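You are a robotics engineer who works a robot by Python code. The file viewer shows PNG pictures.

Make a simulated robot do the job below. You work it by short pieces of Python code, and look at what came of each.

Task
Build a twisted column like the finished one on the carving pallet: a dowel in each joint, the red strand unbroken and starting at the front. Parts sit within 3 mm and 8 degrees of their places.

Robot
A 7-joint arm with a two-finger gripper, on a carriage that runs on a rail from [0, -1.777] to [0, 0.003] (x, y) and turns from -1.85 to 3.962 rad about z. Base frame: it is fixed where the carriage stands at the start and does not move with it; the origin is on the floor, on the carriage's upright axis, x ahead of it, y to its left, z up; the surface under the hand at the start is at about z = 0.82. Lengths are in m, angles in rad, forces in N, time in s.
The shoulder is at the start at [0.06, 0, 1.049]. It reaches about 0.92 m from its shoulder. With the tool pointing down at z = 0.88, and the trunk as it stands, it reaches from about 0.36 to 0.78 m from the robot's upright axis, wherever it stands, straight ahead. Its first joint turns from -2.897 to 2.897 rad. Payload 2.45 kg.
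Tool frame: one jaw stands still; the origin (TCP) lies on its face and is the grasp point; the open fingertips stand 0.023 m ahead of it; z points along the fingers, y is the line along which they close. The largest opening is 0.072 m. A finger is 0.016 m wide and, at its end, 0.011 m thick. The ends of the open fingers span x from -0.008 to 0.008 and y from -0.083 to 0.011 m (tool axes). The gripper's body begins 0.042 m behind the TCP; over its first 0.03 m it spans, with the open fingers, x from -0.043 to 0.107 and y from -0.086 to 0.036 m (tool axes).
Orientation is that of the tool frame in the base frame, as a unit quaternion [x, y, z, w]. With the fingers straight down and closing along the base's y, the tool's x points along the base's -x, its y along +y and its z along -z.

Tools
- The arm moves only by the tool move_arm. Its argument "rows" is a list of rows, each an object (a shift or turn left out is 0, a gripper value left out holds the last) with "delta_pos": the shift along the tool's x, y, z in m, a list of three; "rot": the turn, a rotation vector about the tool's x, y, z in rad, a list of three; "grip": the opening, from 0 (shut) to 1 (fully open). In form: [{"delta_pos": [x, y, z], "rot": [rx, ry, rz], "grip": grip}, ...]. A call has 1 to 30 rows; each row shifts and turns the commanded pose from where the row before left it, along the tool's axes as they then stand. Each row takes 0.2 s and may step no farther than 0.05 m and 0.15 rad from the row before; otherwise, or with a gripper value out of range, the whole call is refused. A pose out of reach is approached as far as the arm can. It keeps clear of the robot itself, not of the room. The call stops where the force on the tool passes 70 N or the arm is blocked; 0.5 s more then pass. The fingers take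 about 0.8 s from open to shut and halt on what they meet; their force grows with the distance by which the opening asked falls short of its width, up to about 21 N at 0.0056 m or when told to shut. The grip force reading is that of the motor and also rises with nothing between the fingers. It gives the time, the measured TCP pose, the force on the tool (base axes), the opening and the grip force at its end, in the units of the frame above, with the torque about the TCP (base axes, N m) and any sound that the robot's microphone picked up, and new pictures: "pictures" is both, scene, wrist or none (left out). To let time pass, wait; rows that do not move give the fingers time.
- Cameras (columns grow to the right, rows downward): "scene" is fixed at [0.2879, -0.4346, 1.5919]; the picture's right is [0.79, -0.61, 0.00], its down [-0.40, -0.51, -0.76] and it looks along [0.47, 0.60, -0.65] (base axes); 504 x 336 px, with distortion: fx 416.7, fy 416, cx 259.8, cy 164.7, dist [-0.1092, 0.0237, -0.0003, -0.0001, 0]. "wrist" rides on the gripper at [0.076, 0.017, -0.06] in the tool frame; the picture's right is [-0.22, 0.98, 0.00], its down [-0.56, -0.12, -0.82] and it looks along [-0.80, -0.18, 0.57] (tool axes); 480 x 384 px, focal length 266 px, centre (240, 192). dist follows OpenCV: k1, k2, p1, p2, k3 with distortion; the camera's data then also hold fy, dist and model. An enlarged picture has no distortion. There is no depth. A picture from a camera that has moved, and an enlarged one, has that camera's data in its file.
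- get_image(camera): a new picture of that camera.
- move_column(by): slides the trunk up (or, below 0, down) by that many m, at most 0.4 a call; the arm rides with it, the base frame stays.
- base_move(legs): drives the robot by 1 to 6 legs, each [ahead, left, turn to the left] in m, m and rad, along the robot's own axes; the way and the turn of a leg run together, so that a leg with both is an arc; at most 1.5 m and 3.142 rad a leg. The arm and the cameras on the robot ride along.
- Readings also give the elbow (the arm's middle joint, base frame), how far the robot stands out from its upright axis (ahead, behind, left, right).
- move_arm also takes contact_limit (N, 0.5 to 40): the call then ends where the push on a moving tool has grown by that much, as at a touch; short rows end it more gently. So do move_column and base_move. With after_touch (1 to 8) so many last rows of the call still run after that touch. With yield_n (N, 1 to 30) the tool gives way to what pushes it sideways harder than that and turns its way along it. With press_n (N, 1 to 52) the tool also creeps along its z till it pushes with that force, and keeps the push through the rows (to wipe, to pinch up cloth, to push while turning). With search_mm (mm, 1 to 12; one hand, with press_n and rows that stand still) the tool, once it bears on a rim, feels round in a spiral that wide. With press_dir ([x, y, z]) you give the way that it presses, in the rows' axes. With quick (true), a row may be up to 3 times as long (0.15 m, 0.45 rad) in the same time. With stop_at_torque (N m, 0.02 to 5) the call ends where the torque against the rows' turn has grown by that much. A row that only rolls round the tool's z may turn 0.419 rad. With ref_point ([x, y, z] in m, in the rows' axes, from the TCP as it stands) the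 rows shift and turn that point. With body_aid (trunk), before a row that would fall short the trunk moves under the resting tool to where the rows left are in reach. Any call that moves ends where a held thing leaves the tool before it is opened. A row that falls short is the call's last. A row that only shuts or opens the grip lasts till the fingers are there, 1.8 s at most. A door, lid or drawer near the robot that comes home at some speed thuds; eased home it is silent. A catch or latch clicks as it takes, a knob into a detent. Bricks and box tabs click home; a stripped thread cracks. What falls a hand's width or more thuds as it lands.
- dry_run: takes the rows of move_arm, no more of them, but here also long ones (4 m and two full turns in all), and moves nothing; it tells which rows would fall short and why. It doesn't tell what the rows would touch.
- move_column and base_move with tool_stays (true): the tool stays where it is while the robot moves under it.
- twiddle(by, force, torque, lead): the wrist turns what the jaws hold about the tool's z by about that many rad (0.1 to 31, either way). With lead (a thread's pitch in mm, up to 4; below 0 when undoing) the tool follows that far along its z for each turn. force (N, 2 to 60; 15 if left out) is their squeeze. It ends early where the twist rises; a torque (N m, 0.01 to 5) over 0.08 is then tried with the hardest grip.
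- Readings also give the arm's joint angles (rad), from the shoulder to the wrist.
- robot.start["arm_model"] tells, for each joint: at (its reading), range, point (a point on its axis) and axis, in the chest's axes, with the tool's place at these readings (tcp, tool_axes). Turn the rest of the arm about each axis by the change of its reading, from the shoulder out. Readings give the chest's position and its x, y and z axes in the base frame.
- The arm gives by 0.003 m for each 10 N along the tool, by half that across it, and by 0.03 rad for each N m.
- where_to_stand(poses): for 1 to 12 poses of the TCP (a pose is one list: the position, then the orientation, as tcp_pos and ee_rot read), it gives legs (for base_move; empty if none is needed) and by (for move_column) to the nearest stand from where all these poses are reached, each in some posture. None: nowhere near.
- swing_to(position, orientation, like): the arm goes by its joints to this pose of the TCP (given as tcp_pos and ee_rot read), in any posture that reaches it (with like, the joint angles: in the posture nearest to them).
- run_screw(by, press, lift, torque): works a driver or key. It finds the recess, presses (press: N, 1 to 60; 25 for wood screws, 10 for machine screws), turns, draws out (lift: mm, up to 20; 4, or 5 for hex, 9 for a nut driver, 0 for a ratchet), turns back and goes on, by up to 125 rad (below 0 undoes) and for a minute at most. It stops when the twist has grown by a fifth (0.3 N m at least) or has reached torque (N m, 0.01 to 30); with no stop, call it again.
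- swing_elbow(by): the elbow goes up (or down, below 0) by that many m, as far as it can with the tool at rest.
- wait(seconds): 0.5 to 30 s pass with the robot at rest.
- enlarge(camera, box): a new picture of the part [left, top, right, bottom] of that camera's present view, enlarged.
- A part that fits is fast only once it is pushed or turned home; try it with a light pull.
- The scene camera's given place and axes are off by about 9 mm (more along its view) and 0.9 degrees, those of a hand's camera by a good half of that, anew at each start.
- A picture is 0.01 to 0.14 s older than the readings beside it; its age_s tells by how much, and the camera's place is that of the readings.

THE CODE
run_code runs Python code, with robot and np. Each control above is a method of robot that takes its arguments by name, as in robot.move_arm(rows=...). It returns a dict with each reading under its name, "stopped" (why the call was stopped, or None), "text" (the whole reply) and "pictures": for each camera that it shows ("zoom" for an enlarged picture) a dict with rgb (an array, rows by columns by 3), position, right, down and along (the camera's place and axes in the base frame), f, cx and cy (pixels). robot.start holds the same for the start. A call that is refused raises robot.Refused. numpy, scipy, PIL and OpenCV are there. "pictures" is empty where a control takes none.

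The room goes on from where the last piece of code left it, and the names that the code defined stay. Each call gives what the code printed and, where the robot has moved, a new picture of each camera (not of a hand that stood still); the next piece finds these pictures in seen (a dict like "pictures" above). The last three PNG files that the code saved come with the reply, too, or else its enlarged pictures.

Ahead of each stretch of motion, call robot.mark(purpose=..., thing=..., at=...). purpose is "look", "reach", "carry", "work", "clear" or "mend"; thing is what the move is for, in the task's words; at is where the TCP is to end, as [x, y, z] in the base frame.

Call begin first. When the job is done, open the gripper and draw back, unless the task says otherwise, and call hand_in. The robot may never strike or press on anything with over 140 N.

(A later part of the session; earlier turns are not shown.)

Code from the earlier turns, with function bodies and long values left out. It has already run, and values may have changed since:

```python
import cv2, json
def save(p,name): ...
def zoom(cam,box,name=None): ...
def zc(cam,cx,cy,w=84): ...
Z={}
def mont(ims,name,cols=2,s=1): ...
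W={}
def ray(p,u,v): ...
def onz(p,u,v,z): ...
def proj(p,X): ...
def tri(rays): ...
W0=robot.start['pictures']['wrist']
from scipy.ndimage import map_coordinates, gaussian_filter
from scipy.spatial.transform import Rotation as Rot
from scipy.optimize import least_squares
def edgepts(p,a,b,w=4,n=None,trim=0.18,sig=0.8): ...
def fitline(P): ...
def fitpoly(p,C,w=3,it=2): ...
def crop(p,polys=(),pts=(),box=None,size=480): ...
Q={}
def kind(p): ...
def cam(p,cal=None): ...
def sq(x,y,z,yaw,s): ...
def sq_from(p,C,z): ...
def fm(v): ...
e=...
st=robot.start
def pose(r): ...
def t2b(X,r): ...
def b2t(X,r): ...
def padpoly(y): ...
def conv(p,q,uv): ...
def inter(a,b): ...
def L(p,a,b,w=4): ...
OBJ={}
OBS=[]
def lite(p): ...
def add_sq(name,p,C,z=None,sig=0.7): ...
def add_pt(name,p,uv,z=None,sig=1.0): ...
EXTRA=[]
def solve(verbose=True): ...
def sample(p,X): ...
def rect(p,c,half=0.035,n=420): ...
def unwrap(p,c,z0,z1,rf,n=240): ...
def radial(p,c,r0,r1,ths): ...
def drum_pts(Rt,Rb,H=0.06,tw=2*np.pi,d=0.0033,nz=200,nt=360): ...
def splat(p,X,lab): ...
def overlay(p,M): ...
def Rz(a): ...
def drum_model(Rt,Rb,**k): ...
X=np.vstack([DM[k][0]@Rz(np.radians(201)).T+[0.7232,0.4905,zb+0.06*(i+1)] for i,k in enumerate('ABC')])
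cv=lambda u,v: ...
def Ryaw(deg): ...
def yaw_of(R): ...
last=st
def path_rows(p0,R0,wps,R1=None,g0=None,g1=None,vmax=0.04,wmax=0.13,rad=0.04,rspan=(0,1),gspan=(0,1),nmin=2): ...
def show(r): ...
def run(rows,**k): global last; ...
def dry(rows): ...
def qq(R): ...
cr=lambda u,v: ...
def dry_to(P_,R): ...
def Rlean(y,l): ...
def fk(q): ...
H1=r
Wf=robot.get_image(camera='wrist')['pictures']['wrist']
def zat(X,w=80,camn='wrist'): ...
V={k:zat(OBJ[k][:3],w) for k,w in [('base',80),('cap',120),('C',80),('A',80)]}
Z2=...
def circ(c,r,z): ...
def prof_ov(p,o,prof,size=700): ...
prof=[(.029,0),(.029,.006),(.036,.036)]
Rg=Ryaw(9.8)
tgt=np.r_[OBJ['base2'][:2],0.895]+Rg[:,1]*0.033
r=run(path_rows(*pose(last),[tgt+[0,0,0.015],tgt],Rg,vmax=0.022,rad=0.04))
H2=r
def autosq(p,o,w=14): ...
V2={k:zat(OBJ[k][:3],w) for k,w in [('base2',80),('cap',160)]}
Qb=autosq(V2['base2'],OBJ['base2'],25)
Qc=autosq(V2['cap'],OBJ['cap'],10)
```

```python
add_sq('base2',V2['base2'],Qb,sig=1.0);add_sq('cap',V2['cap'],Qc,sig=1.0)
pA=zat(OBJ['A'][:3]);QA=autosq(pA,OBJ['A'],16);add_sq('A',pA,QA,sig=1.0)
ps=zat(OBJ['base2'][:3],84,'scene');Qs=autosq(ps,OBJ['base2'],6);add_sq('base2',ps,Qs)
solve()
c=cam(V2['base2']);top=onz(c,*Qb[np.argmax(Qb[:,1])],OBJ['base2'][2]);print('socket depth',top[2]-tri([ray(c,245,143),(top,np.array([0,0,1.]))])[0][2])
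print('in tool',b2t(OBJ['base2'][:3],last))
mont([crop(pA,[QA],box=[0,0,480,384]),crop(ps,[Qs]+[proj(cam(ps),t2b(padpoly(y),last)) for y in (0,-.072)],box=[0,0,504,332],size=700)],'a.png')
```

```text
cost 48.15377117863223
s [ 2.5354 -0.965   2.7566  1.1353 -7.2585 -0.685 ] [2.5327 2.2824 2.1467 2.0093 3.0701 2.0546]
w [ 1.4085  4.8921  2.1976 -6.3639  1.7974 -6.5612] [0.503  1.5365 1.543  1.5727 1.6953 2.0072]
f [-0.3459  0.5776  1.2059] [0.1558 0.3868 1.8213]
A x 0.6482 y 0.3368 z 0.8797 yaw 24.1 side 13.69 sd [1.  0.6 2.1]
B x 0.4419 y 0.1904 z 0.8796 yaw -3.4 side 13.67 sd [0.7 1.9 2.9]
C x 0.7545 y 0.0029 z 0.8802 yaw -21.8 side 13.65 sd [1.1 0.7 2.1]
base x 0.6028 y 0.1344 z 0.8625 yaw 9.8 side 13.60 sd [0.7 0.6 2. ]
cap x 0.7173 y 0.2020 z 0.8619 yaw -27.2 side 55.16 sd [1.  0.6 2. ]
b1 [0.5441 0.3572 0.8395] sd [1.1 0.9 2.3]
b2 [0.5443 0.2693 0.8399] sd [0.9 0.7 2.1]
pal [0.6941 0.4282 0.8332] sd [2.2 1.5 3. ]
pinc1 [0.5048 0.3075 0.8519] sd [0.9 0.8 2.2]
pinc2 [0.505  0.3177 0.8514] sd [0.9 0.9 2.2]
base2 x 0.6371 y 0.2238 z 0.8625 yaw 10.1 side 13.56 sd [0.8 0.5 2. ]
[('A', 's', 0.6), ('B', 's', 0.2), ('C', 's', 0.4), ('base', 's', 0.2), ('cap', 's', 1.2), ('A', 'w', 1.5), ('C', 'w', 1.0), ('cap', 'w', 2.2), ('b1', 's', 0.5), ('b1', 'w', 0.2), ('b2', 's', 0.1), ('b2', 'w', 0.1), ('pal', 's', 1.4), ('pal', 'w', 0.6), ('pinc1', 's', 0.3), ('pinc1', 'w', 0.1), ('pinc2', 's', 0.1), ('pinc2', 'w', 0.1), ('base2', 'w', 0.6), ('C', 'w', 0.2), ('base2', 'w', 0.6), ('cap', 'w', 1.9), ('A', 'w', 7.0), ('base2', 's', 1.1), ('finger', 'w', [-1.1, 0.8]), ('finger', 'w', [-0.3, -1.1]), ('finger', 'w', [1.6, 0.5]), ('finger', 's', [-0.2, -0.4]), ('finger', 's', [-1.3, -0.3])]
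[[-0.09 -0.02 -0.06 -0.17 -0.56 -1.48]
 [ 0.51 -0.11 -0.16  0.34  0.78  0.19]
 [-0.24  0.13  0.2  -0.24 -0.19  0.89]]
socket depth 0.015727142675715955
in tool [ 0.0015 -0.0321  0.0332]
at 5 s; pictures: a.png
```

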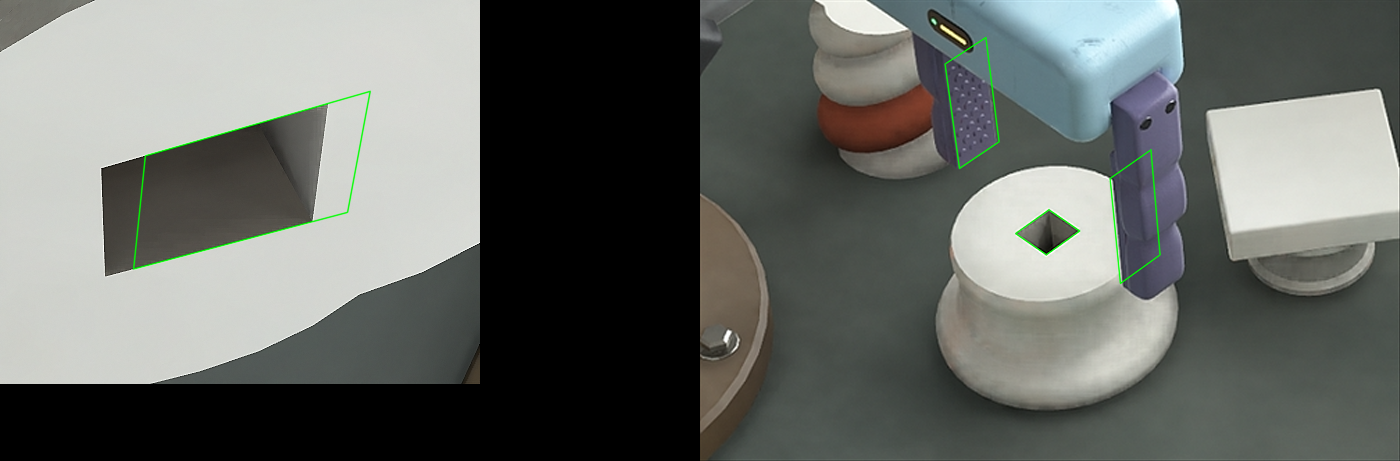

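```python
OBS[:]=[o for o in OBS if not (o[0]=='A' and o[1]['cx']==pA['cx'] and o[1]['cy']==pA['cy'])]
def holesq(p,seed=None):
    g=cv2.GaussianBlur(np.asarray(p['rgb']).astype(np.uint8).mean(2).astype(np.uint8),(0,0),1)
    hi=np.percentile(g,85);n,lab,stt,cen=cv2.connectedComponentsWithStats((g<hi*0.85).astype(np.uint8))
    h,w=g.shape;seed=np.array([w/2,h/2]) if seed is None else seed
    c=[i for i in range(1,n) if stt[i,4]>200 and stt[i,0]>0 and stt[i,1]>0 and stt[i,0]+stt[i,2]<w and stt[i,1]+stt[i,3]<h]
    i=min(c,key=lambda i:np.linalg.norm(cen[i]-seed));cs,_=cv2.findContours((lab==i).astype(np.uint8),cv2.RETR_EXTERNAL,cv2.CHAIN_APPROX_NONE);hull=cv2.convexHull(cs[0])
    for e in np.arange(1,40,.5):
        a=cv2.approxPolyDP(hull,e,True)
        if len(a)==4: break
    return fitpoly(p,a[:,0],w=6,it=3)
QA=holesq(pA);print(QA);add_sq('A',pA,QA,sig=1.0)
OBS[:]=[(n,p,C,2.0 if n=='cap' else s) for n,p,C,s in OBS]
solve();print('in tool',b2t(OBJ['base2'][:3],last))
```

```text
[[327.563  103.0032]
 [311.9551 221.1273]
 [104.6156 276.1274]
 [100.7008 167.8568]]
cost 10.83317360024524
s [-3.1398 -1.9201 -1.626  -0.6609  1.3566  0.3577] [2.4844 2.3133 2.0894 2.0058 2.968  2.1448]
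w [ 1.5181  4.4678  3.4458 -7.5312 -1.9726 -6.4554] [0.477  1.5425 1.4943 1.6523 1.6195 2.0983]
f [-0.419   0.3444  1.3083] [0.1549 0.3566 1.83  ]
A x 0.6512 y 0.3357 z 0.8777 yaw 25.1 side 13.76 sd [1.  0.5 2.1]
B x 0.4428 y 0.1904 z 0.8777 yaw -3.7 side 13.73 sd [0.7 1.8 2.9]
C x 0.7561 y 0.0003 z 0.8789 yaw -22.0 side 13.73 sd [1.1 0.7 2.1]
base x 0.6046 y 0.1337 z 0.8601 yaw 9.5 side 13.76 sd [0.7 0.5 2. ]
cap x 0.7204 y 0.2007 z 0.8598 yaw -27.3 side 55.74 sd [1.  0.5 2.1]
b1 [0.5468 0.3567 0.8373] sd [1.1 0.9 2.3]
b2 [0.5463 0.2683 0.8382] sd [0.8 0.7 2.1]
pal [0.6984 0.4279 0.8301] sd [2.2 1.5 3. ]
pinc1 [0.5068 0.3067 0.8502] sd [0.8 0.8 2.2]
pinc2 [0.5071 0.3169 0.8496] sd [0.9 0.8 2.2]
base2 x 0.6392 y 0.2231 z 0.8601 yaw 10.0 side 13.76 sd [0.8 0.5 2. ]
[('A', 's', 0.3), ('B', 's', 0.2), ('C', 's', 0.4), ('base', 's', 0.1), ('cap', 's', 0.4), ('A', 'w', 0.2), ('C', 'w', 1.1), ('cap', 'w', 0.7), ('b1', 's', 0.5), ('b1', 'w', 0.2), ('b2', 's', 0.3), ('b2', 'w', 0.2), ('pal', 's', 1.6), ('pal', 'w', 0.7), ('pinc1', 's', 0.2), ('pinc1', 'w', 0.1), ('pinc2', 's', 0.0), ('pinc2', 'w', 0.0), ('base2', 'w', 0.2), ('C', 'w', 0.3), ('base2', 'w', 0.3), ('cap', 'w', 1.6), ('base2', 's', 0.3), ('A', 'w', 0.5), ('finger', 'w', [-0.9, -0.0]), ('finger', 'w', [-0.6, -0.5]), ('finger', 'w', [1.6, 0.7]), ('finger', 's', [0.5, -0.4]), ('finger', 's', [-1.3, -0.1])]
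[[-0.05  0.04  0.03 -0.46 -0.44 -0.24]
 [ 0.   -0.26 -0.03  0.69  0.11 -0.11]
 [ 0.07  0.21 -0.01 -0.29  0.26  0.28]]
in tool [-0.0005 -0.0332  0.0356]
at 5 s; pictures: none, as the robot has not moved
```

```python
Rg=Ryaw(10);tgt=np.r_[OBJ['base2'][:2],0.8655]+Rg[:,1]*0.0313
robot.mark(purpose='reach',thing='column base',at=tgt.tolist())
r=run(path_rows(*pose(last),[tgt],Rg,vmax=0.01)+[{'grip':0.0}]);print(tgt)
p=zat(OBJ['base2'][:3],100);Qh=holesq(p)
def pnp(p,C,side,r):
    c=cam(p);o=sq_from(p,C,t2b([0,0,0.005],r)[2]);s=side/o[4];ctr=c['position']+(o[:3]-c['position'])*s
    M=sq(0,0,0,o[3],side);pr=proj(c,M+ctr)
    C=min([np.roll(k,j,0) for k in (C,C[::-1]) for j in range(4)],key=lambda k:np.sum((k-pr)**2))
    so=least_squares(lambda x:(proj(c,M@Rot.from_rotvec(x[3:]).as_matrix().T+x[:3])-C).ravel(),np.r_[ctr,0,0,0])
    Rm=Rot.from_rotvec(so.x[3:]).as_matrix()@Rz(o[3]);return so.x[:3],Rm,np.abs(so.fun).max()
print(fm(sq_from(p,Qh,OBJ['base2'][2])));X,Rm,e=pnp(p,Qh,OBJ['base2'][4],r);print(X,np.degrees(Rot.from_matrix(Rm).as_rotvec()),e,b2t(X,r),b2t(p['position'],r))
mont([crop(p,[Qh],box=[0,0,480,384])],'a.png')
```

```text
t 6.6 tcp [0.6333 0.253  0.8649] yaw 10.10 tilt [0.22 0.13] F [0.4, 0.6, -0.3] T [0.01, -0.03, 0.01] w 0.0574 gf 20.6 stop None
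[0.6337 0.254  0.8655]
Traceback (most recent call last):
  File "code20", line 5, in <module>
    p=zat(OBJ['base2'][:3],100);Qh=holesq(p)
                                   ~~~~~~^^^
  File "code19", line 8, in holesq
    i=min(c,key=lambda i:np.linalg.norm(cen[i]-seed));cs,_=cv2.findContours((lab==i).astype(np.uint8),cv2.RETR_EXTERNAL,cv2.CHAIN_APPROX_NONE);hull=cv2.convexHull(cs[0])
ValueError: min() iterable argument is empty
at 7 s; pictures: scene, wrist, 095_zoom.png
```

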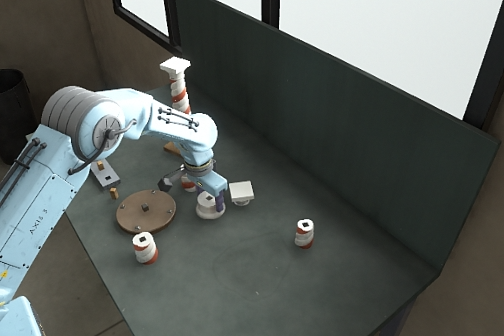

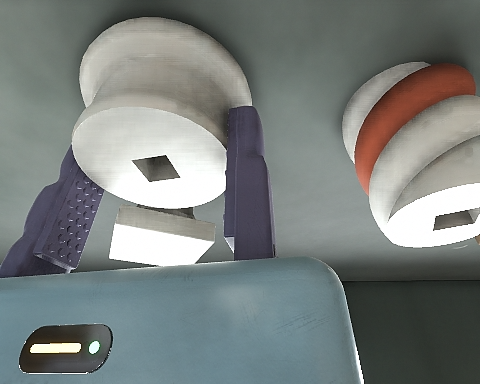

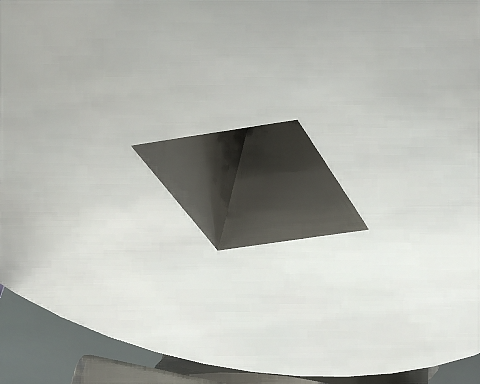

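```python
def holesq(p,seed=None):
    g=cv2.GaussianBlur(np.asarray(p['rgb']).astype(np.uint8).mean(2).astype(np.uint8),(0,0),1)
    h,w=g.shape;seed=np.array([w/2,h/2]) if seed is None else np.array(seed);hi=np.percentile(g,90);best=None
    for f in (.85,.8,.75,.7,.65,.6,.55,.5):
        n,lab,stt,cen=cv2.connectedComponentsWithStats((g<hi*f).astype(np.uint8))
        c=[i for i in range(1,n) if stt[i,4]>200 and stt[i,0]>0 and stt[i,1]>0 and stt[i,0]+stt[i,2]<w and stt[i,1]+stt[i,3]<h]
        if not c: continue
        i=min(c,key=lambda i:np.linalg.norm(cen[i]-seed));cs,_=cv2.findContours((lab==i).astype(np.uint8),cv2.RETR_EXTERNAL,cv2.CHAIN_APPROX_NONE);hull=cv2.convexHull(cs[0])
        for e in np.arange(1,40,.5):
            a=cv2.approxPolyDP(hull,e,True)
            if len(a)==4: break
        if len(a)==4 and stt[i,4]>0.96*cv2.contourArea(hull) and cv2.contourArea(a)>0.88*cv2.contourArea(hull): return fitpoly(p,a[:,0],w=6,it=3)
def pnp(p,C,side,z):
    c=cam(p);o=sq_from(p,C,z);s=side/o[4];ctr=c['position']+(o[:3]-c['position'])*s
    M=sq(0,0,0,o[3],side);pr=proj(c,M+ctr)
    C=min([np.roll(k,j,0) for k in (C,C[::-1]) for j in range(4)],key=lambda k:np.sum((k-pr)**2))
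    so=least_squares(lambda x:(proj(c,M@Rot.from_rotvec(x[3:]).as_matrix().T+x[:3])-C).ravel(),np.r_[ctr,0,0,0],x_scale=[1e-3]*3+[.05]*3)
    Rm=Rot.from_rotvec(so.x[3:]).as_matrix()@Rz(o[3]);return so.x[:3],Rm,np.abs(so.fun).max()
def rv(R): return np.degrees(Rot.from_matrix(R).as_rotvec()).round(2)
Qh=holesq(p);G_base=(lite(p),Qh,r)
print(fm(sq_from(p,Qh,OBJ['base2'][2])));X,Rm,e=pnp(p,Qh,OBJ['base2'][4],.86);print(X,rv(Rm),e,b2t(X,r),b2t(p['position'],r))
PIN=sq_from(Z['plate'],Q['spin'],OBJ['pinc1'][2]);print(fm(PIN))
```

```text
x 0.6382 y 0.2243 z 0.8601 yaw 10.1 side 13.67
[0.6389 0.2239 0.8595] [-0.25 -0.09  9.94] 0.08867587921895392 [-0.0004 -0.0296  0.0053] [ 0.0756  0.0185 -0.0582]
x 0.5019 y 0.3115 z 0.8502 yaw 0.6 side 9.73
at 7 s; pictures: none, as the robot has not moved
```

```python
CT=[np.array(v) for v in [(0.0768,0.0189,-0.0589),(0.0764,0.0187,-0.0595),(0.0762,0.0178,-0.0585),(0.0756,0.0185,-0.0582)]]
def camR(p): R=np.stack([p['right'],p['down'],p['along']],1);u,_,vt=np.linalg.svd(R);return u@vt
CR=[pose(a)[1].T@camR(b) for a,b in [(st,W0),(H1,Wf),(H2,V2['cap']),(G_base[2],G_base[0])]]
def tcp_from(p):
    R=camR(p)@Rot.from_matrix(np.array(CR)).mean().as_matrix().T
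    return np.array(p['position'])-R@np.mean(CT,0),R
def now(): return tcp_from(robot.get_image(camera='wrist')['pictures']['wrist'])
def run(rows,**k):
    global last
    last=robot.move_arm(rows=rows,**k);show(last)
    w=robot.get_image(camera='wrist')['pictures']['wrist']
    if not last['stopped']: CT.append(b2t(w['position'],last));CR.append(pose(last)[1].T@camR(w))
    P_,R_=tcp_from(w);print('   tcp(cam)',P_,'yaw %.2f'%yaw_of(R_),'tilt',np.degrees(R_[:2,2]).round(2),'q',last['joint angles']);return last
P_,R_=now();print(P_);off=R_.T@(X-P_);dy=rv(Rm)[2]-yaw_of(R_);print(off,dy)
Rg=Ryaw(0-dy);tgt=np.r_[PIN[:2],0.850+0.043+0.008]-Rg@off
robot.mark(purpose='carry',thing='column base',at=[tgt[0],tgt[1],0.881])
r=run(path_rows(P_,R_,[P_+[0,0,0.062],np.r_[tgt[:2],0.93],tgt],Rg,vmax=0.028,rspan=(.15,.85)));print(tgt)
p=zat(t2b(off,r),100);Qh=holesq(p);X,Rm,e=pnp(p,Qh,OBJ['base2'][4],.9);print(X,rv(Rm),e)
ps=zat(PIN[:3]+[0,0,.02],84,'scene')
mont([crop(p,[Qh],box=[0,0,480,384]),crop(ps,[proj(cam(ps),sq(*X,0,.0137)),proj(cam(ps),sq(*PIN))],box=[0,0,504,332],size=700)],'a.png')
```

```text
[0.6339 0.2532 0.8643]
[ 0.0003 -0.0297  0.0047] -0.21453253122727922
t 9.0 tcp [0.5021 0.3424 0.9067] yaw 0.34 tilt [-0.57 -0.35] F [-0.1, -0.9, -1.2] T [0.02, -0.04, 0.0] w 0.0574 gf 21.4 stop None
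   tcp(cam) [0.5023 0.3422 0.9063] yaw 0.16 tilt [-0.42 -0.25] q [-0.672, 0.796, -0.017, 1.618, -0.202, 0.857, 0.415]
[0.5021 0.3412 0.9057]
[0.5022 0.3124 0.9016] [-0.6   0.52 -0.09] 0.08541320856878087
at 9 s; pictures: scene, wrist, a.png
```

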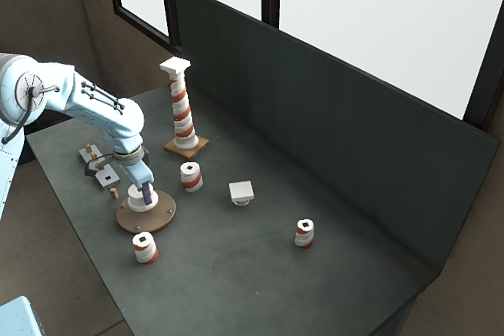

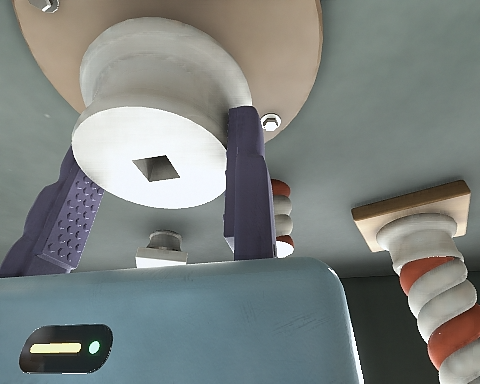

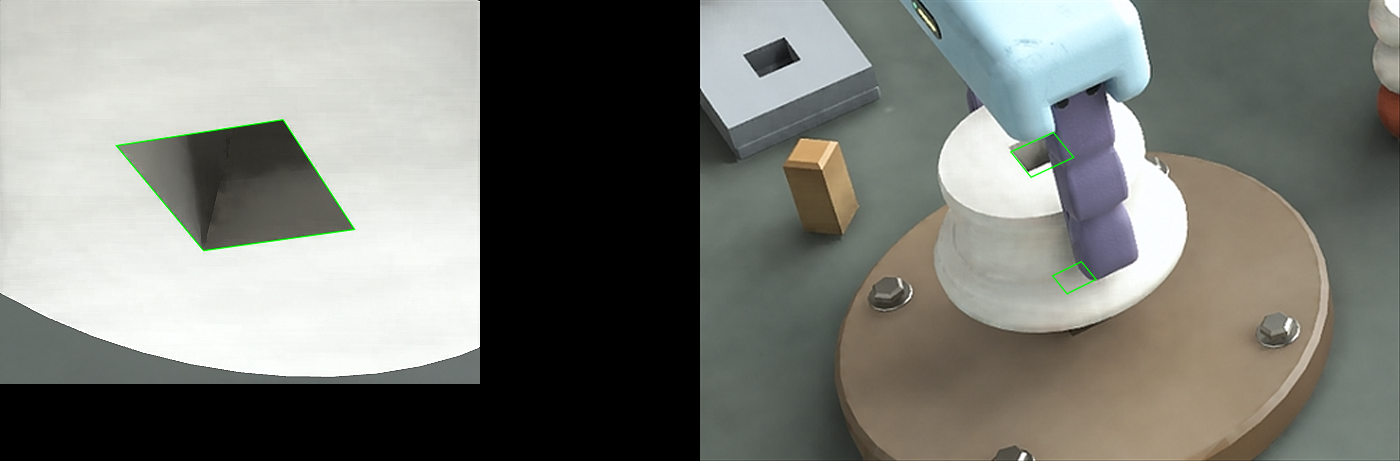

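```python
pb1=zc('wrist',271,123,80);pb2=zc('wrist',50,32,80);ppal=zc('wrist',410,215,140)
mont([crop(pb1,pts=[[proj(cam(pb1),OBJ['b1'])]],box=[0,0,480,384]),crop(pb2,pts=[[proj(cam(pb2),OBJ['b2'])]],box=[0,0,480,384]),crop(ps,box=[205,80,285,144]),crop(W['pin'],pts=[[(427,192)]],box=[380,150,480,230]),crop(ppal,pts=[[proj(cam(ppal),OBJ['pal'])]],box=[0,0,480,384])],'a.png',3)
# plate rim
def circfit(p,c,rad,z,a0,a1,w=0.003):
    th=np.radians(np.arange(a0,a1,2.));rr=np.arange(rad-w,rad+w,0.00005);T,Rr=np.meshgrid(th,rr,indexing='ij')
    return sample(p,np.stack([c[0]+Rr*np.cos(T),c[1]+Rr*np.sin(T),np.full_like(T,z)],-1))
full=zoom('wrist',[0,0,340,272])
mont([rect(full,[*PIN[:2],.834],.1,640),rect(Z['plate'],[*PIN[:2],.834],.1,640)],'b.png')
```

```text
at 9 s; pictures: a.png, b.png
```

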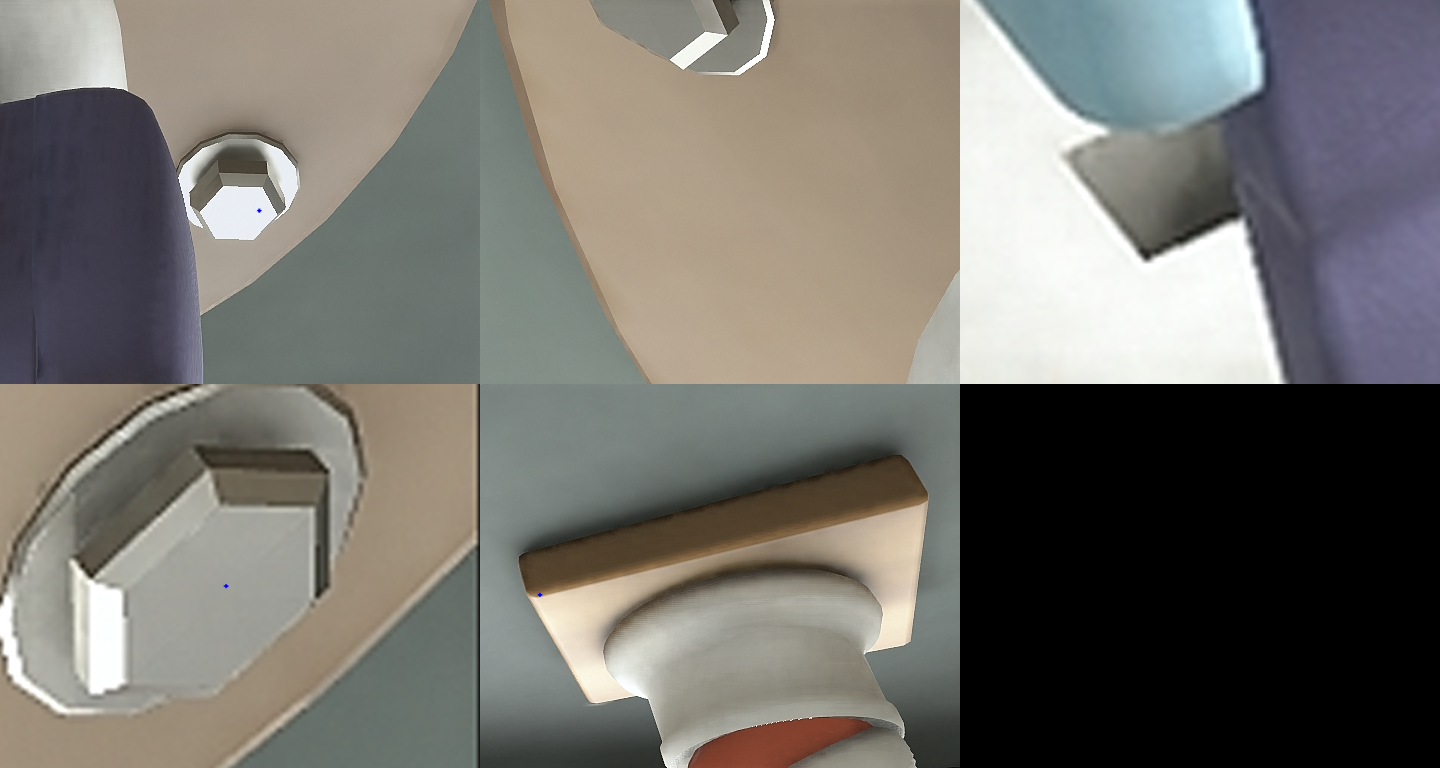

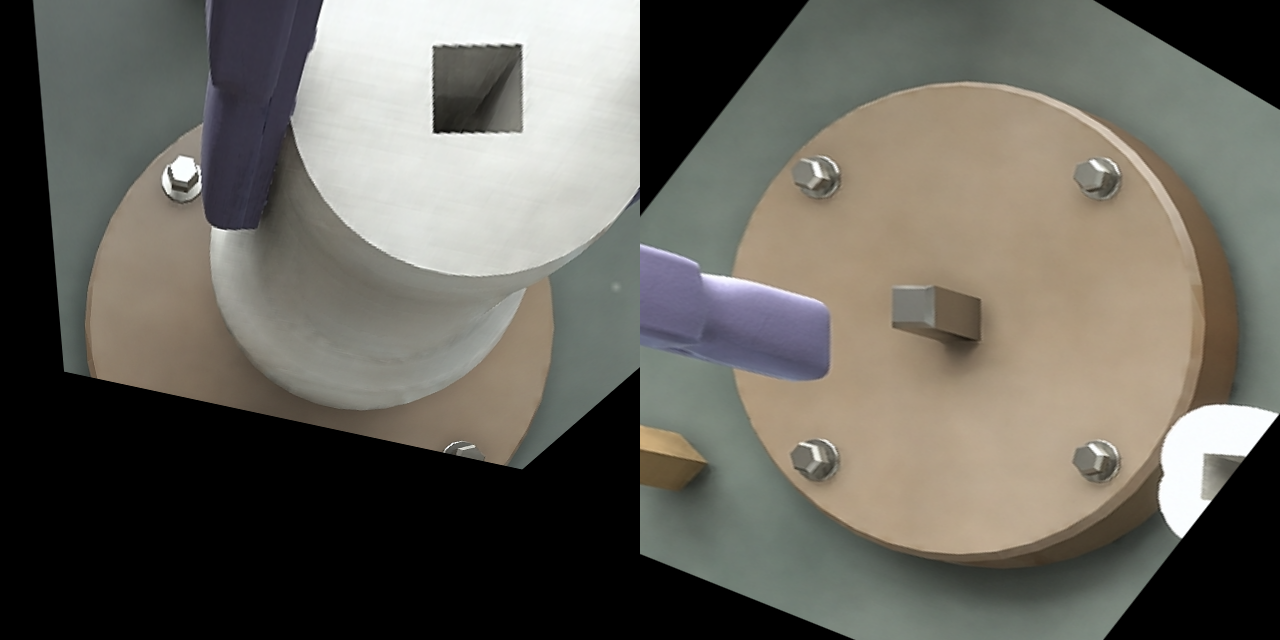

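```python
add_pt('b1',pb1,(238,212.5))
add_sq('held1',p,Qh,0.9016,1.0)
add_pt('h1a',ps,(205+(1062-960)/6,80+155/6),.902);add_pt('h1b',ps,(205+(1146-960)/6,80+264/6),.902)
EXTRA.append(lambda o:np.r_[(sq(*o['held1'])[1]-o['h1a'])/1e-4,(sq(*o['held1'])[2]-o['h1b'])/1e-4,(o['held1'][4]-o['base2'][4])/3e-5])
add_pt('b3',Z['plate'],(114,137.5),.838);add_pt('b4',Z['plate'],(201,259.5),.838)
EXTRA.append(lambda o:np.array([o['b1'][2]-o[k][2] for k in('b2','b3','b4')]+[o['pinc1'][2]-o['pinc2'][2]])/1e-4)
EXTRA[0]=lambda o:np.array([o['A'][2]-o['B'][2],o['A'][2]-o['C'][2]])/0.0003
solve()
PIN=sq_from(Z['plate'],Q['spin'],OBJ['pinc1'][2]);print(fm(PIN),np.mean([OBJ['b%d'%i] for i in (1,2,3,4)],0))
X,Rm,e=pnp(p,Qh,OBJ['base2'][4],.9);print(X,rv(Rm),X-Rm[:,2]*0.043,now()[1].T@(X-now()[0]))
```

```text
cost 19.843889420536694
s [ 1.0637 -1.8596 -2.1708 -0.2562 -3.5838  0.2346] [2.2418 2.074  1.9833 1.7899 2.8003 1.4657]
w [ 1.9379  4.6372  2.3108 -7.64   -2.0833 -7.0062] [0.4919 1.5332 1.5235 1.4458 1.6364 1.2793]
f [-0.3456  0.6826  1.3244] [0.1521 0.3845 1.833 ]
A x 0.6495 y 0.3354 z 0.8792 yaw 25.1 side 13.66 sd [0.9 0.5 2.1]
B x 0.4418 y 0.1895 z 0.8792 yaw -3.5 side 13.68 sd [0.5 0.6 2.1]
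C x 0.7557 y 0.0005 z 0.8796 yaw -22.0 side 13.72 sd [1.1 0.6 2. ]
base x 0.6039 y 0.1336 z 0.8609 yaw 9.6 side 13.72 sd [0.7 0.5 2. ]
cap x 0.7194 y 0.2009 z 0.8606 yaw -27.3 side 55.73 sd [1.  0.6 2.1]
b1 [0.5446 0.3555 0.8399] sd [0.8 0.6 2. ]
b2 [0.5449 0.2681 0.8399] sd [0.8 0.6 2. ]
pal [0.6957 0.4267 0.8324] sd [2.1 1.5 2.9]
pinc1 [0.5057 0.3065 0.8514] sd [0.8 0.7 2.1]
pinc2 [0.5057 0.3165 0.8514] sd [0.8 0.7 2.1]
base2 x 0.6382 y 0.2235 z 0.8609 yaw 10.0 side 13.73 sd [0.8 0.5 2. ]
held1 x 0.5010 y 0.3137 z 0.9031 yaw 0.1 side 13.71 sd [0.6 0.5 2. ]
h1a [0.4941 0.3205 0.9031] sd [0.6 0.5 2. ]
h1b [0.4942 0.3068 0.9031] sd [0.6 0.5 2. ]
b3 [0.4564 0.3534 0.8399] sd [0.8 1.  2. ]
b4 [0.4562 0.2658 0.8399] sd [0.7 0.9 2. ]
[('A', 's', 0.4), ('B', 's', 0.2), ('C', 's', 0.4), ('base', 's', 0.1), ('cap', 's', 0.4), ('A', 'w', 0.3), ('C', 'w', 0.9), ('cap', 'w', 0.6), ('b1', 's', 0.7), ('b1', 'w', 0.8), ('b2', 's', 0.9), ('b2', 'w', 0.3), ('pal', 's', 1.0), ('pal', 'w', 0.4), ('pinc1', 's', 0.4), ('pinc1', 'w', 0.1), ('pinc2', 's', 0.5), ('pinc2', 'w', 0.1), ('base2', 'w', 0.4), ('C', 'w', 0.5), ('base2', 'w', 0.6), ('cap', 'w', 1.7), ('base2', 's', 0.5), ('A', 'w', 0.7), ('b1', 'w', 0.4), ('held1', 'w', 1.4), ('h1a', 's', 0.5), ('h1b', 's', 0.6), ('b3', 's', 0.0), ('b4', 's', 0.0), ('finger', 'w', [-1.3, 0.5]), ('finger', 'w', [-0.5, -0.7]), ('finger', 'w', [1.7, 0.5]), ('finger', 's', [0.4, -0.3]), ('finger', 's', [-1.0, -0.2])]
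[[-0.16 -0.    0.12 -0.42 -0.83 -0.86]
 [ 0.26  0.11 -0.06 -0.31  0.54  0.16]
 [-0.03 -0.32  0.    0.87  0.04 -0.01]
 [-0.01  0.15 -0.1  -0.13  0.14  0.55]]
x 0.5006 y 0.3113 z 0.8514 yaw 0.7 side 9.74 [0.5005 0.3107 0.8399]
[0.5013 0.3131 0.9026] [-0.63  0.52 -0.08] [0.5009 0.3127 0.8596] [ 0.0011 -0.029   0.0038]
at 9 s; pictures: none, as the robot has not moved
```

```python
def tcp_for(X,Rm,Xt,yawt):
    P_,R_=now();D=Rz(np.radians(yawt))@Rm.T
    return np.array(Xt)+D@(P_-X),D@R_
AXIS=np.array([0.5006,0.3111]);YAW=0.4
tg,Rg=tcp_for(X,Rm,np.r_[AXIS,0.8745],YAW);P_,R_=now()
robot.mark(purpose='carry',thing='column base',at=(tg+[0,0,.003]).tolist())
r=run(path_rows(P_,R_,[tg+[0,0,0.023],tg],Rg,vmax=0.0035,rad=0.002,rspan=(0,.2)),contact_limit=5);print(tg,r['text'][:300])
p=zat(t2b(off,r),100);Qh=holesq(p);X,Rm,e=pnp(p,Qh,OBJ['base2'][4],.88);print(X,rv(Rm),e,now()[1].T@(X-now()[0]))
ps=zat(PIN[:3],84,'scene');save(ps,'a.png')
```

```text
t 11.4 tcp [0.5009 0.3415 0.8796] yaw 0.69 tilt [0.11 0.46] F [-0.8, 1.3, 1.0] T [-0.11, 0.02, -0.05] w 0.0574 gf 20.8 stop None
   tcp(cam) [0.5012 0.3401 0.8805] yaw 0.66 tilt [0.15 0.28] q [-0.665, 0.834, -0.012, 1.642, -0.18, 0.766, 0.429]
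[0.5014 0.3401 0.8785] t: 11.4
tcp_pos: [0.5009, 0.3415, 0.8796]
ee_rot: [-0.006, 1.0, 0.004, 0.001]
wrist_force: [-0.8, 1.3, 1.0]
wrist_torque: [-0.11, 0.02, -0.05]
width: 0.0574
grip_force: 20.8
joint angles: [-0.665, 0.834, -0.012, 1.642, -0.18, 0.766, 0.429]
elbow: [0.3158, 0.2024, 1.2934]
joints allow a turn about th
[0.5005 0.3107 0.8768] [-0.14 -0.04  0.41] 0.09262569979370028 [ 0.0011 -0.0293  0.0036]
at 11 s; pictures: scene, wrist, a.png
```

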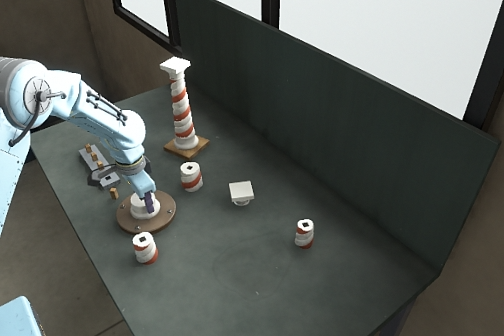

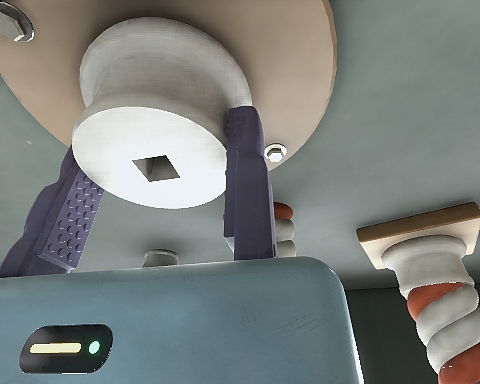

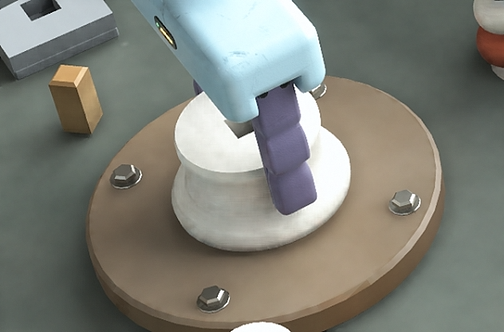

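```python
robot.mark(purpose='work',thing='column base',at=(now()[0]-[0,0,.0005]).tolist())
r=run([{'delta_pos':[0,0,0.001]},{'delta_pos':[0,0,0.001]}],contact_limit=7)
p=zat(t2b(off,r),100);Qh=holesq(p);X,Rm,e=pnp(p,Qh,OBJ['base2'][4],.88);print(X,rv(Rm),e,now()[1].T@(X-now()[0]))
pd=zat([.4595,.415,.84],84,'scene')
for z in(.849,.851): print('d0',fm(sq_from(Z['dow'],Q['sd0'],z)))
D0=sq_from(Z['dow'],Q['sd0'],.8505)
def dowel_polys(p,o,Ln=.031,s=.0128,ch=.0015):
    c=cam(p);a=sq(o[0],o[1],o[2]-ch,o[3],s);b=sq(o[0],o[1],o[2]-Ln+ch,o[3],s)
    return [proj(c,sq(*o[:4],s-2*ch)),proj(c,a),proj(c,b)]+[proj(c,np.array([a[i],b[i]])) for i in range(4)]
mont([crop(pd,dowel_polys(pd,D0),size=600)],'a.png')
```

```text
t 12.0 tcp [0.5011 0.3415 0.8795] yaw 0.57 tilt [0.23 0.34] F [0.2, 1.2, 7.0] T [-0.32, 0.14, -0.05] w 0.0574 gf 20.7 stop None
   tcp(cam) [0.5013 0.3403 0.8803] yaw 0.61 tilt [0.17 0.22] q [-0.667, 0.834, -0.014, 1.641, -0.18, 0.768, 0.431]
[0.5006 0.3108 0.8768] [-0.22 -0.05  0.36] 0.0932146005203549 [ 0.001  -0.0295  0.0035]
d0 x 0.4592 y 0.4181 z 0.8490 yaw 43.3 side 10.33
d0 x 0.4588 y 0.4159 z 0.8510 yaw 43.3 side 10.31
at 12 s; pictures: scene, wrist, a.png
```

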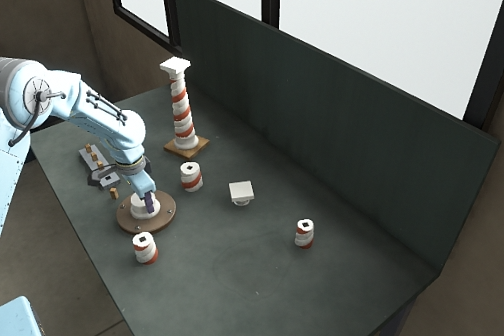

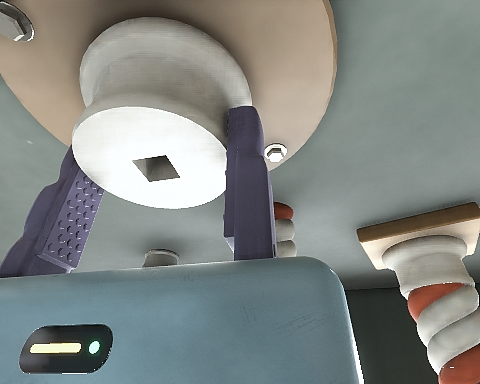

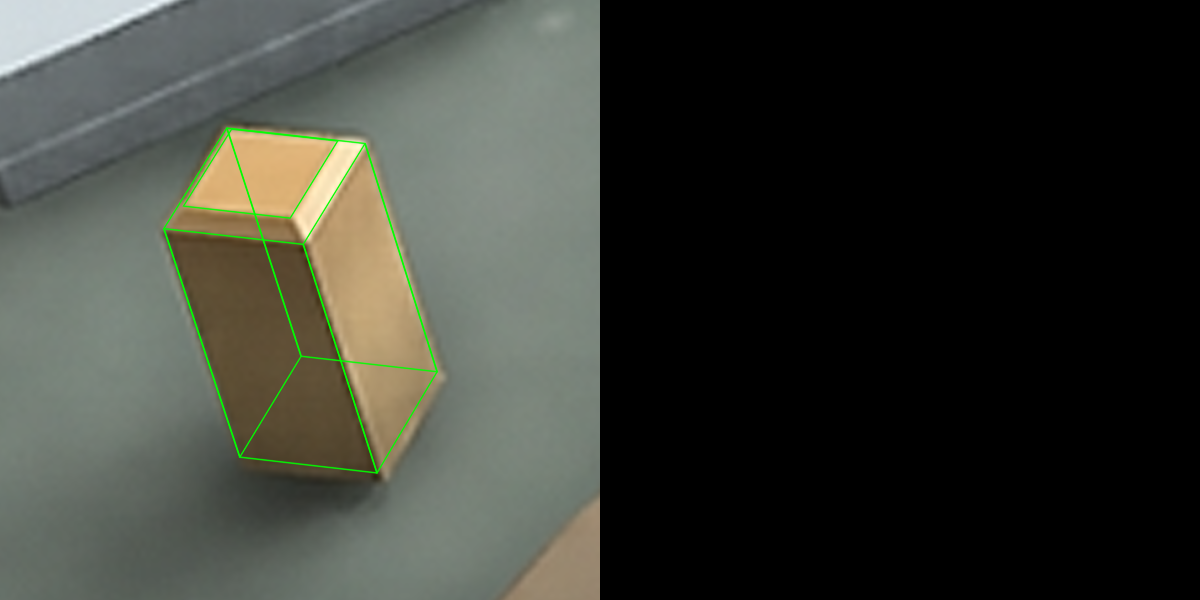

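```python
add_sq('seat0',p,Qh,0.8768,1.0)
EXTRA.append(lambda o:np.array([(o[k][4]-o['base2'][4])/3e-5 for k in o if k.startswith('seat')]))
P_,R_=now()
robot.mark(purpose='clear',thing='column base',at=(P_+[0,0.003,0.04]).tolist())
run([{'grip':1.0}])
Rg=Ryaw(-46.7);D0=sq_from(Z['dow'],Q['sd0'],.851);tgt=np.r_[D0[:2],0.892]+Rg[:,1]*0.012
robot.mark(purpose='reach',thing='first dowel',at=(np.r_[D0[:2],0.862]+Rg[:,1]*0.0075).tolist())
r=run(path_rows(P_,R_,[P_+[0,0.003,0.004],P_+[0,0.004,0.05],np.r_[tgt[:2],0.925],tgt],Rg,1,0.42,vmax=0.022,rad=0.025,rspan=(.22,.92),gspan=(.45,1)));print(tgt)
pd=zat(D0[:3]-[0,0,.008],100);pb=zat(OBJ['seat0'][:3],80)
mont([crop(pd,dowel_polys(pd,D0,.032,.013),box=[0,0,480,384]),pd['rgb'],crop(pb,[proj(cam(pb),sq(*OBJ['seat0']))],box=[0,0,480,384])],'a.png',3)
```

```text
t 13.0 tcp [0.5011 0.3418 0.8795] yaw 0.69 tilt [0.23 0.35] F [-0.2, 1.3, 0.1] T [-0.01, -0.03, 0.0] w 0.0719 gf 0.1 stop None
   tcp(cam) [0.5014 0.3407 0.8802] yaw 0.64 tilt [0.18 0.25] q [-0.667, 0.834, -0.014, 1.642, -0.18, 0.768, 0.431]
t 15.8 tcp [0.4687 0.4235 0.8898] yaw -46.88 tilt [-0.18  0.45] F [-0.1, -0.7, 0.6] T [-0.02, 0.0, -0.02] w 0.0306 gf 0.0 stop None
   tcp(cam) [0.468  0.4232 0.8902] yaw -46.81 tilt [-0.14  0.46] q [-0.942, 0.888, -0.232, 1.506, 0.031, 0.902, 1.178]
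[0.4675 0.4241 0.892 ]
at 16 s; pictures: scene, wrist, a.png
```

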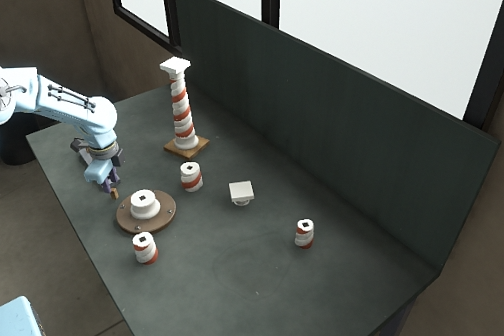

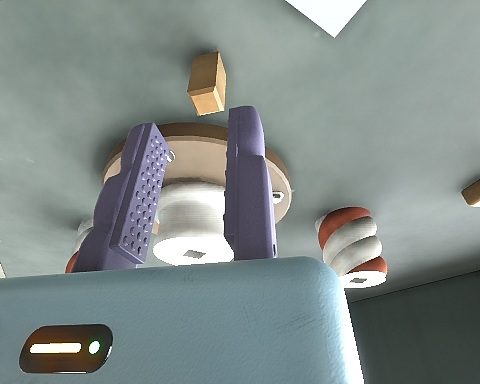

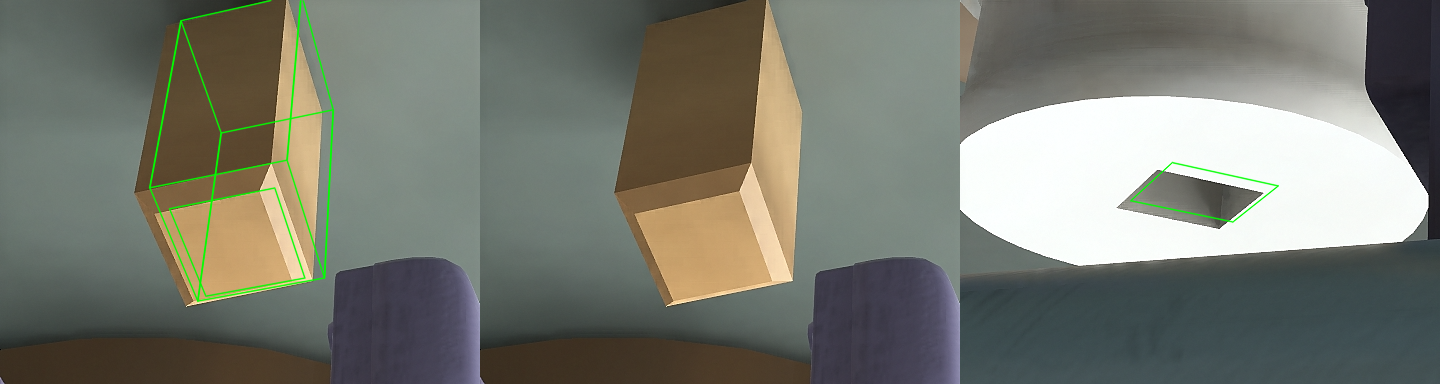

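```python
Qd=fitpoly(pd,[(155,214),(259,191),(292,281),(193,301)]);add_sq('d0',pd,Qd,.851,1.0);add_sq('d0',Z['dow'],Q['sd0'],sig=1.0)
Qb=holesq(pb);add_sq('seat0b',pb,Qb,.8768,1.0)
ps=zat(OBJ['seat0'][:3],84,'scene');Qs=autosq(ps,OBJ['seat0'],6);add_sq('seat0b',ps,Qs)
EXTRA.append(lambda o:(o['seat0'][:3]-o['seat0b'][:3])/np.array([2e-4,2e-4,1e-4]))
pA=zat(OBJ['A'][:3]);QA=holesq(pA);print(QA)
if QA is not None: add_sq('A',pA,QA,sig=1.5)
solve()
mont([crop(pd,[Qd]),crop(pb,[Qb]),crop(ps,[Qs]),crop(pA,[QA] if QA is not None else [],box=[0,0,480,384])],'a.png',4,.7)
```

```text
[[166.1178 213.3209]
 [206.5483 185.5895]
 [296.3026 188.3198]
 [251.911  216.2063]]
cost 29.118051653551905
s [ 2.7732 -0.8579 -0.0606  1.0997 -6.9453  0.8752] [1.5533 2.0245 1.7527 1.6226 1.5764 1.3417]
w [ 2.4451  4.9729  0.5948 -6.3963 -1.4088 -7.2861] [0.3708 1.5485 1.2351 1.3464 1.6322 1.112 ]
f [-0.2339  1.2298  1.4893] [0.141  0.2655 1.8575]
A x 0.6480 y 0.3360 z 0.8804 yaw 25.1 side 13.65 sd [0.4 0.3 1.9]
B x 0.4411 y 0.1898 z 0.8804 yaw -3.4 side 13.66 sd [0.3 0.6 2. ]
C x 0.7540 y 0.0015 z 0.8807 yaw -21.9 side 13.69 sd [0.8 0.4 1.9]
base x 0.6027 y 0.1343 z 0.8620 yaw 9.7 side 13.71 sd [0.5 0.4 1.9]
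cap x 0.7179 y 0.2017 z 0.8617 yaw -27.3 side 55.63 sd [0.7 0.4 2. ]
b1 [0.5434 0.3563 0.8409] sd [0.4 0.4 2. ]
b2 [0.5437 0.2689 0.8409] sd [0.5 0.4 2. ]
pal [0.6937 0.427  0.8341] sd [1.7 1.4 2.7]
pinc1 [0.5046 0.3074 0.8521] sd [0.4 0.6 2. ]
pinc2 [0.5046 0.3174 0.8521] sd [0.4 0.6 2. ]
base2 x 0.6369 y 0.2241 z 0.8620 yaw 10.0 side 13.72 sd [0.4 0.3 1.9]
held1 x 0.5000 y 0.3144 z 0.9041 yaw 0.2 side 13.71 sd [0.3 0.4 1.9]
h1a [0.4932 0.3212 0.9041] sd [0.3 0.4 1.9]
h1b [0.4932 0.3075 0.9041] sd [0.4 0.4 1.9]
b3 [0.4554 0.3542 0.8409] sd [0.5 0.9 2. ]
b4 [0.4553 0.2665 0.8409] sd [0.5 0.8 2. ]
seat0 x 0.4991 y 0.3117 z 0.8784 yaw 0.5 side 13.71 sd [0.3 0.4 1.9]
d0 x 0.4578 y 0.4165 z 0.8523 yaw 44.6 side 10.26 sd [0.3 0.5 2. ]
seat0b x 0.4991 y 0.3116 z 0.8785 yaw 0.5 side 13.72 sd [0.3 0.4 1.9]
[('A', 's', 0.4), ('B', 's', 0.2), ('C', 's', 0.5), ('base', 's', 0.1), ('cap', 's', 0.6), ('A', 'w', 0.4), ('C', 'w', 0.9), ('cap', 'w', 0.6), ('b1', 's', 0.7), ('b1', 'w', 0.6), ('b2', 's', 0.7), ('b2', 'w', 0.3), ('pal', 's', 0.9), ('pal', 'w', 0.4), ('pinc1', 's', 0.2), ('pinc1', 'w', 0.1), ('pinc2', 's', 0.3), ('pinc2', 'w', 0.1), ('base2', 'w', 0.3), ('C', 'w', 0.4), ('base2', 'w', 0.5), ('cap', 'w', 1.8), ('base2', 's', 0.4), ('A', 'w', 0.7), ('b1', 'w', 0.3), ('held1', 'w', 1.4), ('h1a', 's', 0.4), ('h1b', 's', 0.5), ('b3', 's', 0.0), ('b4', 's', 0.0), ('seat0', 'w', 0.5), ('d0', 'w', 1.3), ('d0', 's', 0.8), ('seat0b', 'w', 0.4), ('seat0b', 's', 0.1), ('A', 'w', 0.6), ('finger', 'w', [-1.0, 1.0]), ('finger', 'w', [0.0, -0.6]), ('finger', 'w', [1.8, 0.7]), ('finger', 's', [0.7, 0.0]), ('finger', 's', [0.0, -0.2])]
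[[-0.18  0.04  0.25 -0.76 -1.46 -0.66]
 [-0.1   0.15 -0.07 -0.24 -0.19 -0.07]
 [ 0.21  0.08 -0.03 -0.22  0.49  0.14]
 [ 0.09 -0.19 -0.01  0.57  0.56 -0.09]
 [-0.03 -0.3  -0.03  0.83 -0.1   0.08]
 [ 0.01  0.1  -0.14 -0.08  0.19  0.47]]
at 16 s; pictures: a.png
```

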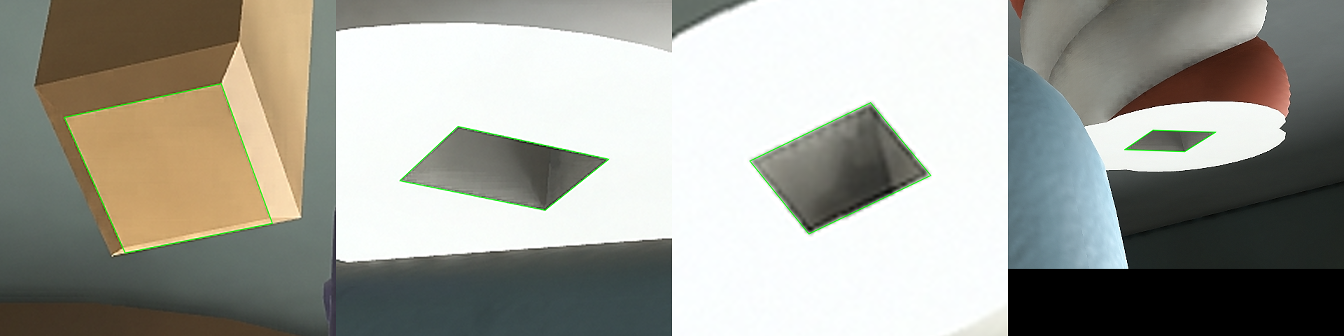

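```python
def dowel_mesh(s,c,Ln):
    Vv=np.vstack([sq(0,0,0,0,s-2*c),sq(0,0,-c,0,s),sq(0,0,-Ln+c,0,s),sq(0,0,-Ln,0,s-2*c)])
    F=[[0,1,2,3],[15,14,13,12]]+[[4*k+i,4*k+4+i,4*k+4+(i+1)%4,4*k+(i+1)%4] for k in range(3) for i in range(4)]
    return Vv,F
DIM=[.013,.0015,.032]
def fit_dowel(p,X,Rm,mode='full',search=30,dims=None):
    c=cam(p);dims=list(dims or DIM);img=gaussian_filter(np.asarray(p['rgb']).astype(float),(.8,.8,0));h,w=img.shape[:2]
    gx=np.gradient(img,axis=1);gy=np.gradient(img,axis=0)
    purple=cv2.dilate(((img[...,2]>img[...,1]+4)).astype(np.uint8),np.ones((7,7),np.uint8))
    X=np.array(X,float)
    def edges(X,Rm,dims):
        Vv,F=dowel_mesh(*dims);Vw=Vv@Rm.T+X;E=set()
        for f in F:
            n=np.cross(Vw[f[1]]-Vw[f[0]],Vw[f[2]]-Vw[f[1]]);d=c['position']-Vw[f[0]]
            if n@d/np.linalg.norm(n)/np.linalg.norm(d)>0.03:
                for i in range(4): E.add(tuple(sorted((f[i],f[(i+1)%4]))))
        uv=proj(c,Vw);Sx=[]
        for a,b in E:
            l=np.linalg.norm(uv[b]-uv[a]);t=(uv[b]-uv[a])/l
            if l>10:
                for s_ in np.linspace(.15,.85,int(min(14,l/5))): Sx.append((a,b,s_,-t[1],t[0]))
        return np.array(Sx),E,uv
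    def pts(Sx,uv): return uv[Sx[:,0].astype(int)]*(1-Sx[:,2:3])+uv[Sx[:,1].astype(int)]*Sx[:,2:3]
    def grad(Pp,N): 
        return np.sqrt(sum((map_coordinates(gx[...,k],[Pp[...,1],Pp[...,0]],order=1)*N[...,0]+map_coordinates(gy[...,k],[Pp[...,1],Pp[...,0]],order=1)*N[...,1])**2 for k in range(3)))
    Sx,E,uv=edges(X,Rm,dims);Pp=pts(Sx,uv)
    if search:
        g=np.arange(-search,search+1,1.5);D=np.stack(np.meshgrid(g,g),-1).reshape(-1,1,2)
        sc=np.minimum(grad(Pp[None]+D,Sx[None,:,3:5]),8).sum(1);sc=gaussian_filter(sc.reshape(len(g),-1),.8).ravel();d=D[sc.argmax(),0]
        u=proj(c,X)+d
        if mode=='full': o,dd=ray(c,*u);X=o+dd*np.linalg.norm(X-o)
        else: X=onz(c,*u,X[2])
    for wd in (6,4,3,2,2):
        Sx,E,uv=edges(X,Rm,dims);Pp=pts(Sx,uv);ok=(Pp[:,0]>8)&(Pp[:,0]<w-8)&(Pp[:,1]>8)&(Pp[:,1]<h-8);Sx=Sx[ok];Pp=Pp[ok]
        ok=purple[Pp[:,1].astype(int),Pp[:,0].astype(int)]==0;Sx=Sx[ok];Pp=Pp[ok];N=Sx[:,3:5]
        ss=np.arange(-wd,wd+.01,.25);G=grad(Pp[:,None]+ss[None,:,None]*N[:,None],N[:,None]);i=G.argmax(1)
        Wt=np.maximum(G-0.6*G.max(1,keepdims=True),0)*(np.abs(ss[None]-ss[i][:,None])<1.6);T=Pp+((Wt@ss)/(Wt.sum(1)+1e-9))[:,None]*N;wt=np.clip(G.max(1)/6,0,1)**2
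        def un(x):
            if mode=='full': return X+x[:3],Rot.from_rotvec(x[3:6]*50).as_matrix()@Rm,dims
            if mode=='up': return X+x[:3],Rz(x[3]*50)@Rm,dims
            if mode=='flat': return X+np.r_[x[:2],0],Rz(x[2]*50)@Rm,dims
            return X+np.r_[x[:2],0],Rz(x[2]*50)@Rm,list(np.array(dims)+x[3:6])
        def f(x):
            a,b,d_=un(x);return ((pts(Sx,proj(c,dowel_mesh(*d_)[0]@b.T+a))-T)*N).sum(1)*wt
        so=least_squares(f,np.zeros({'up':4,'flat':3}.get(mode,6)),x_scale=1e-3,loss='cauchy',f_scale=wd/4);X,Rm,dims=un(so.x)
    Sx,E,uv=edges(X,Rm,dims)
    print('dowel',X,rv(Rm),np.round(np.array(dims)*1e3,2),'res',np.median(np.abs(so.fun)).round(2),len(so.fun))
    return X,Rm,crop(p,[uv[[a,b]] for a,b in E],box=[0,0,w,h],size=640)
X,Rm,im=fit_dowel(pd,OBJ['d0'][:3],Rz(np.radians(44)),'dims')
OBS[:]=[o for o in OBS if not(o[0]=='d0' and kind(o[1])=='w')]
X2,Rm2,im2=fit_dowel(pd,X,Rm,'full',0)
mont([im,im2],'a.png');print(now()[1].T@(X-now()[0]))
```

```text
dowel [0.4576 0.4162 0.8523] [ 0.    0.   44.43] [13.14  1.52 32.16] res 0.15 191
dowel [0.4574 0.417  0.8533] [-0.17  0.14 44.42] [13.   1.5 32. ] res 0.08 191
[ 0.0017 -0.0124  0.0379]
at 16 s; pictures: a.png
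```

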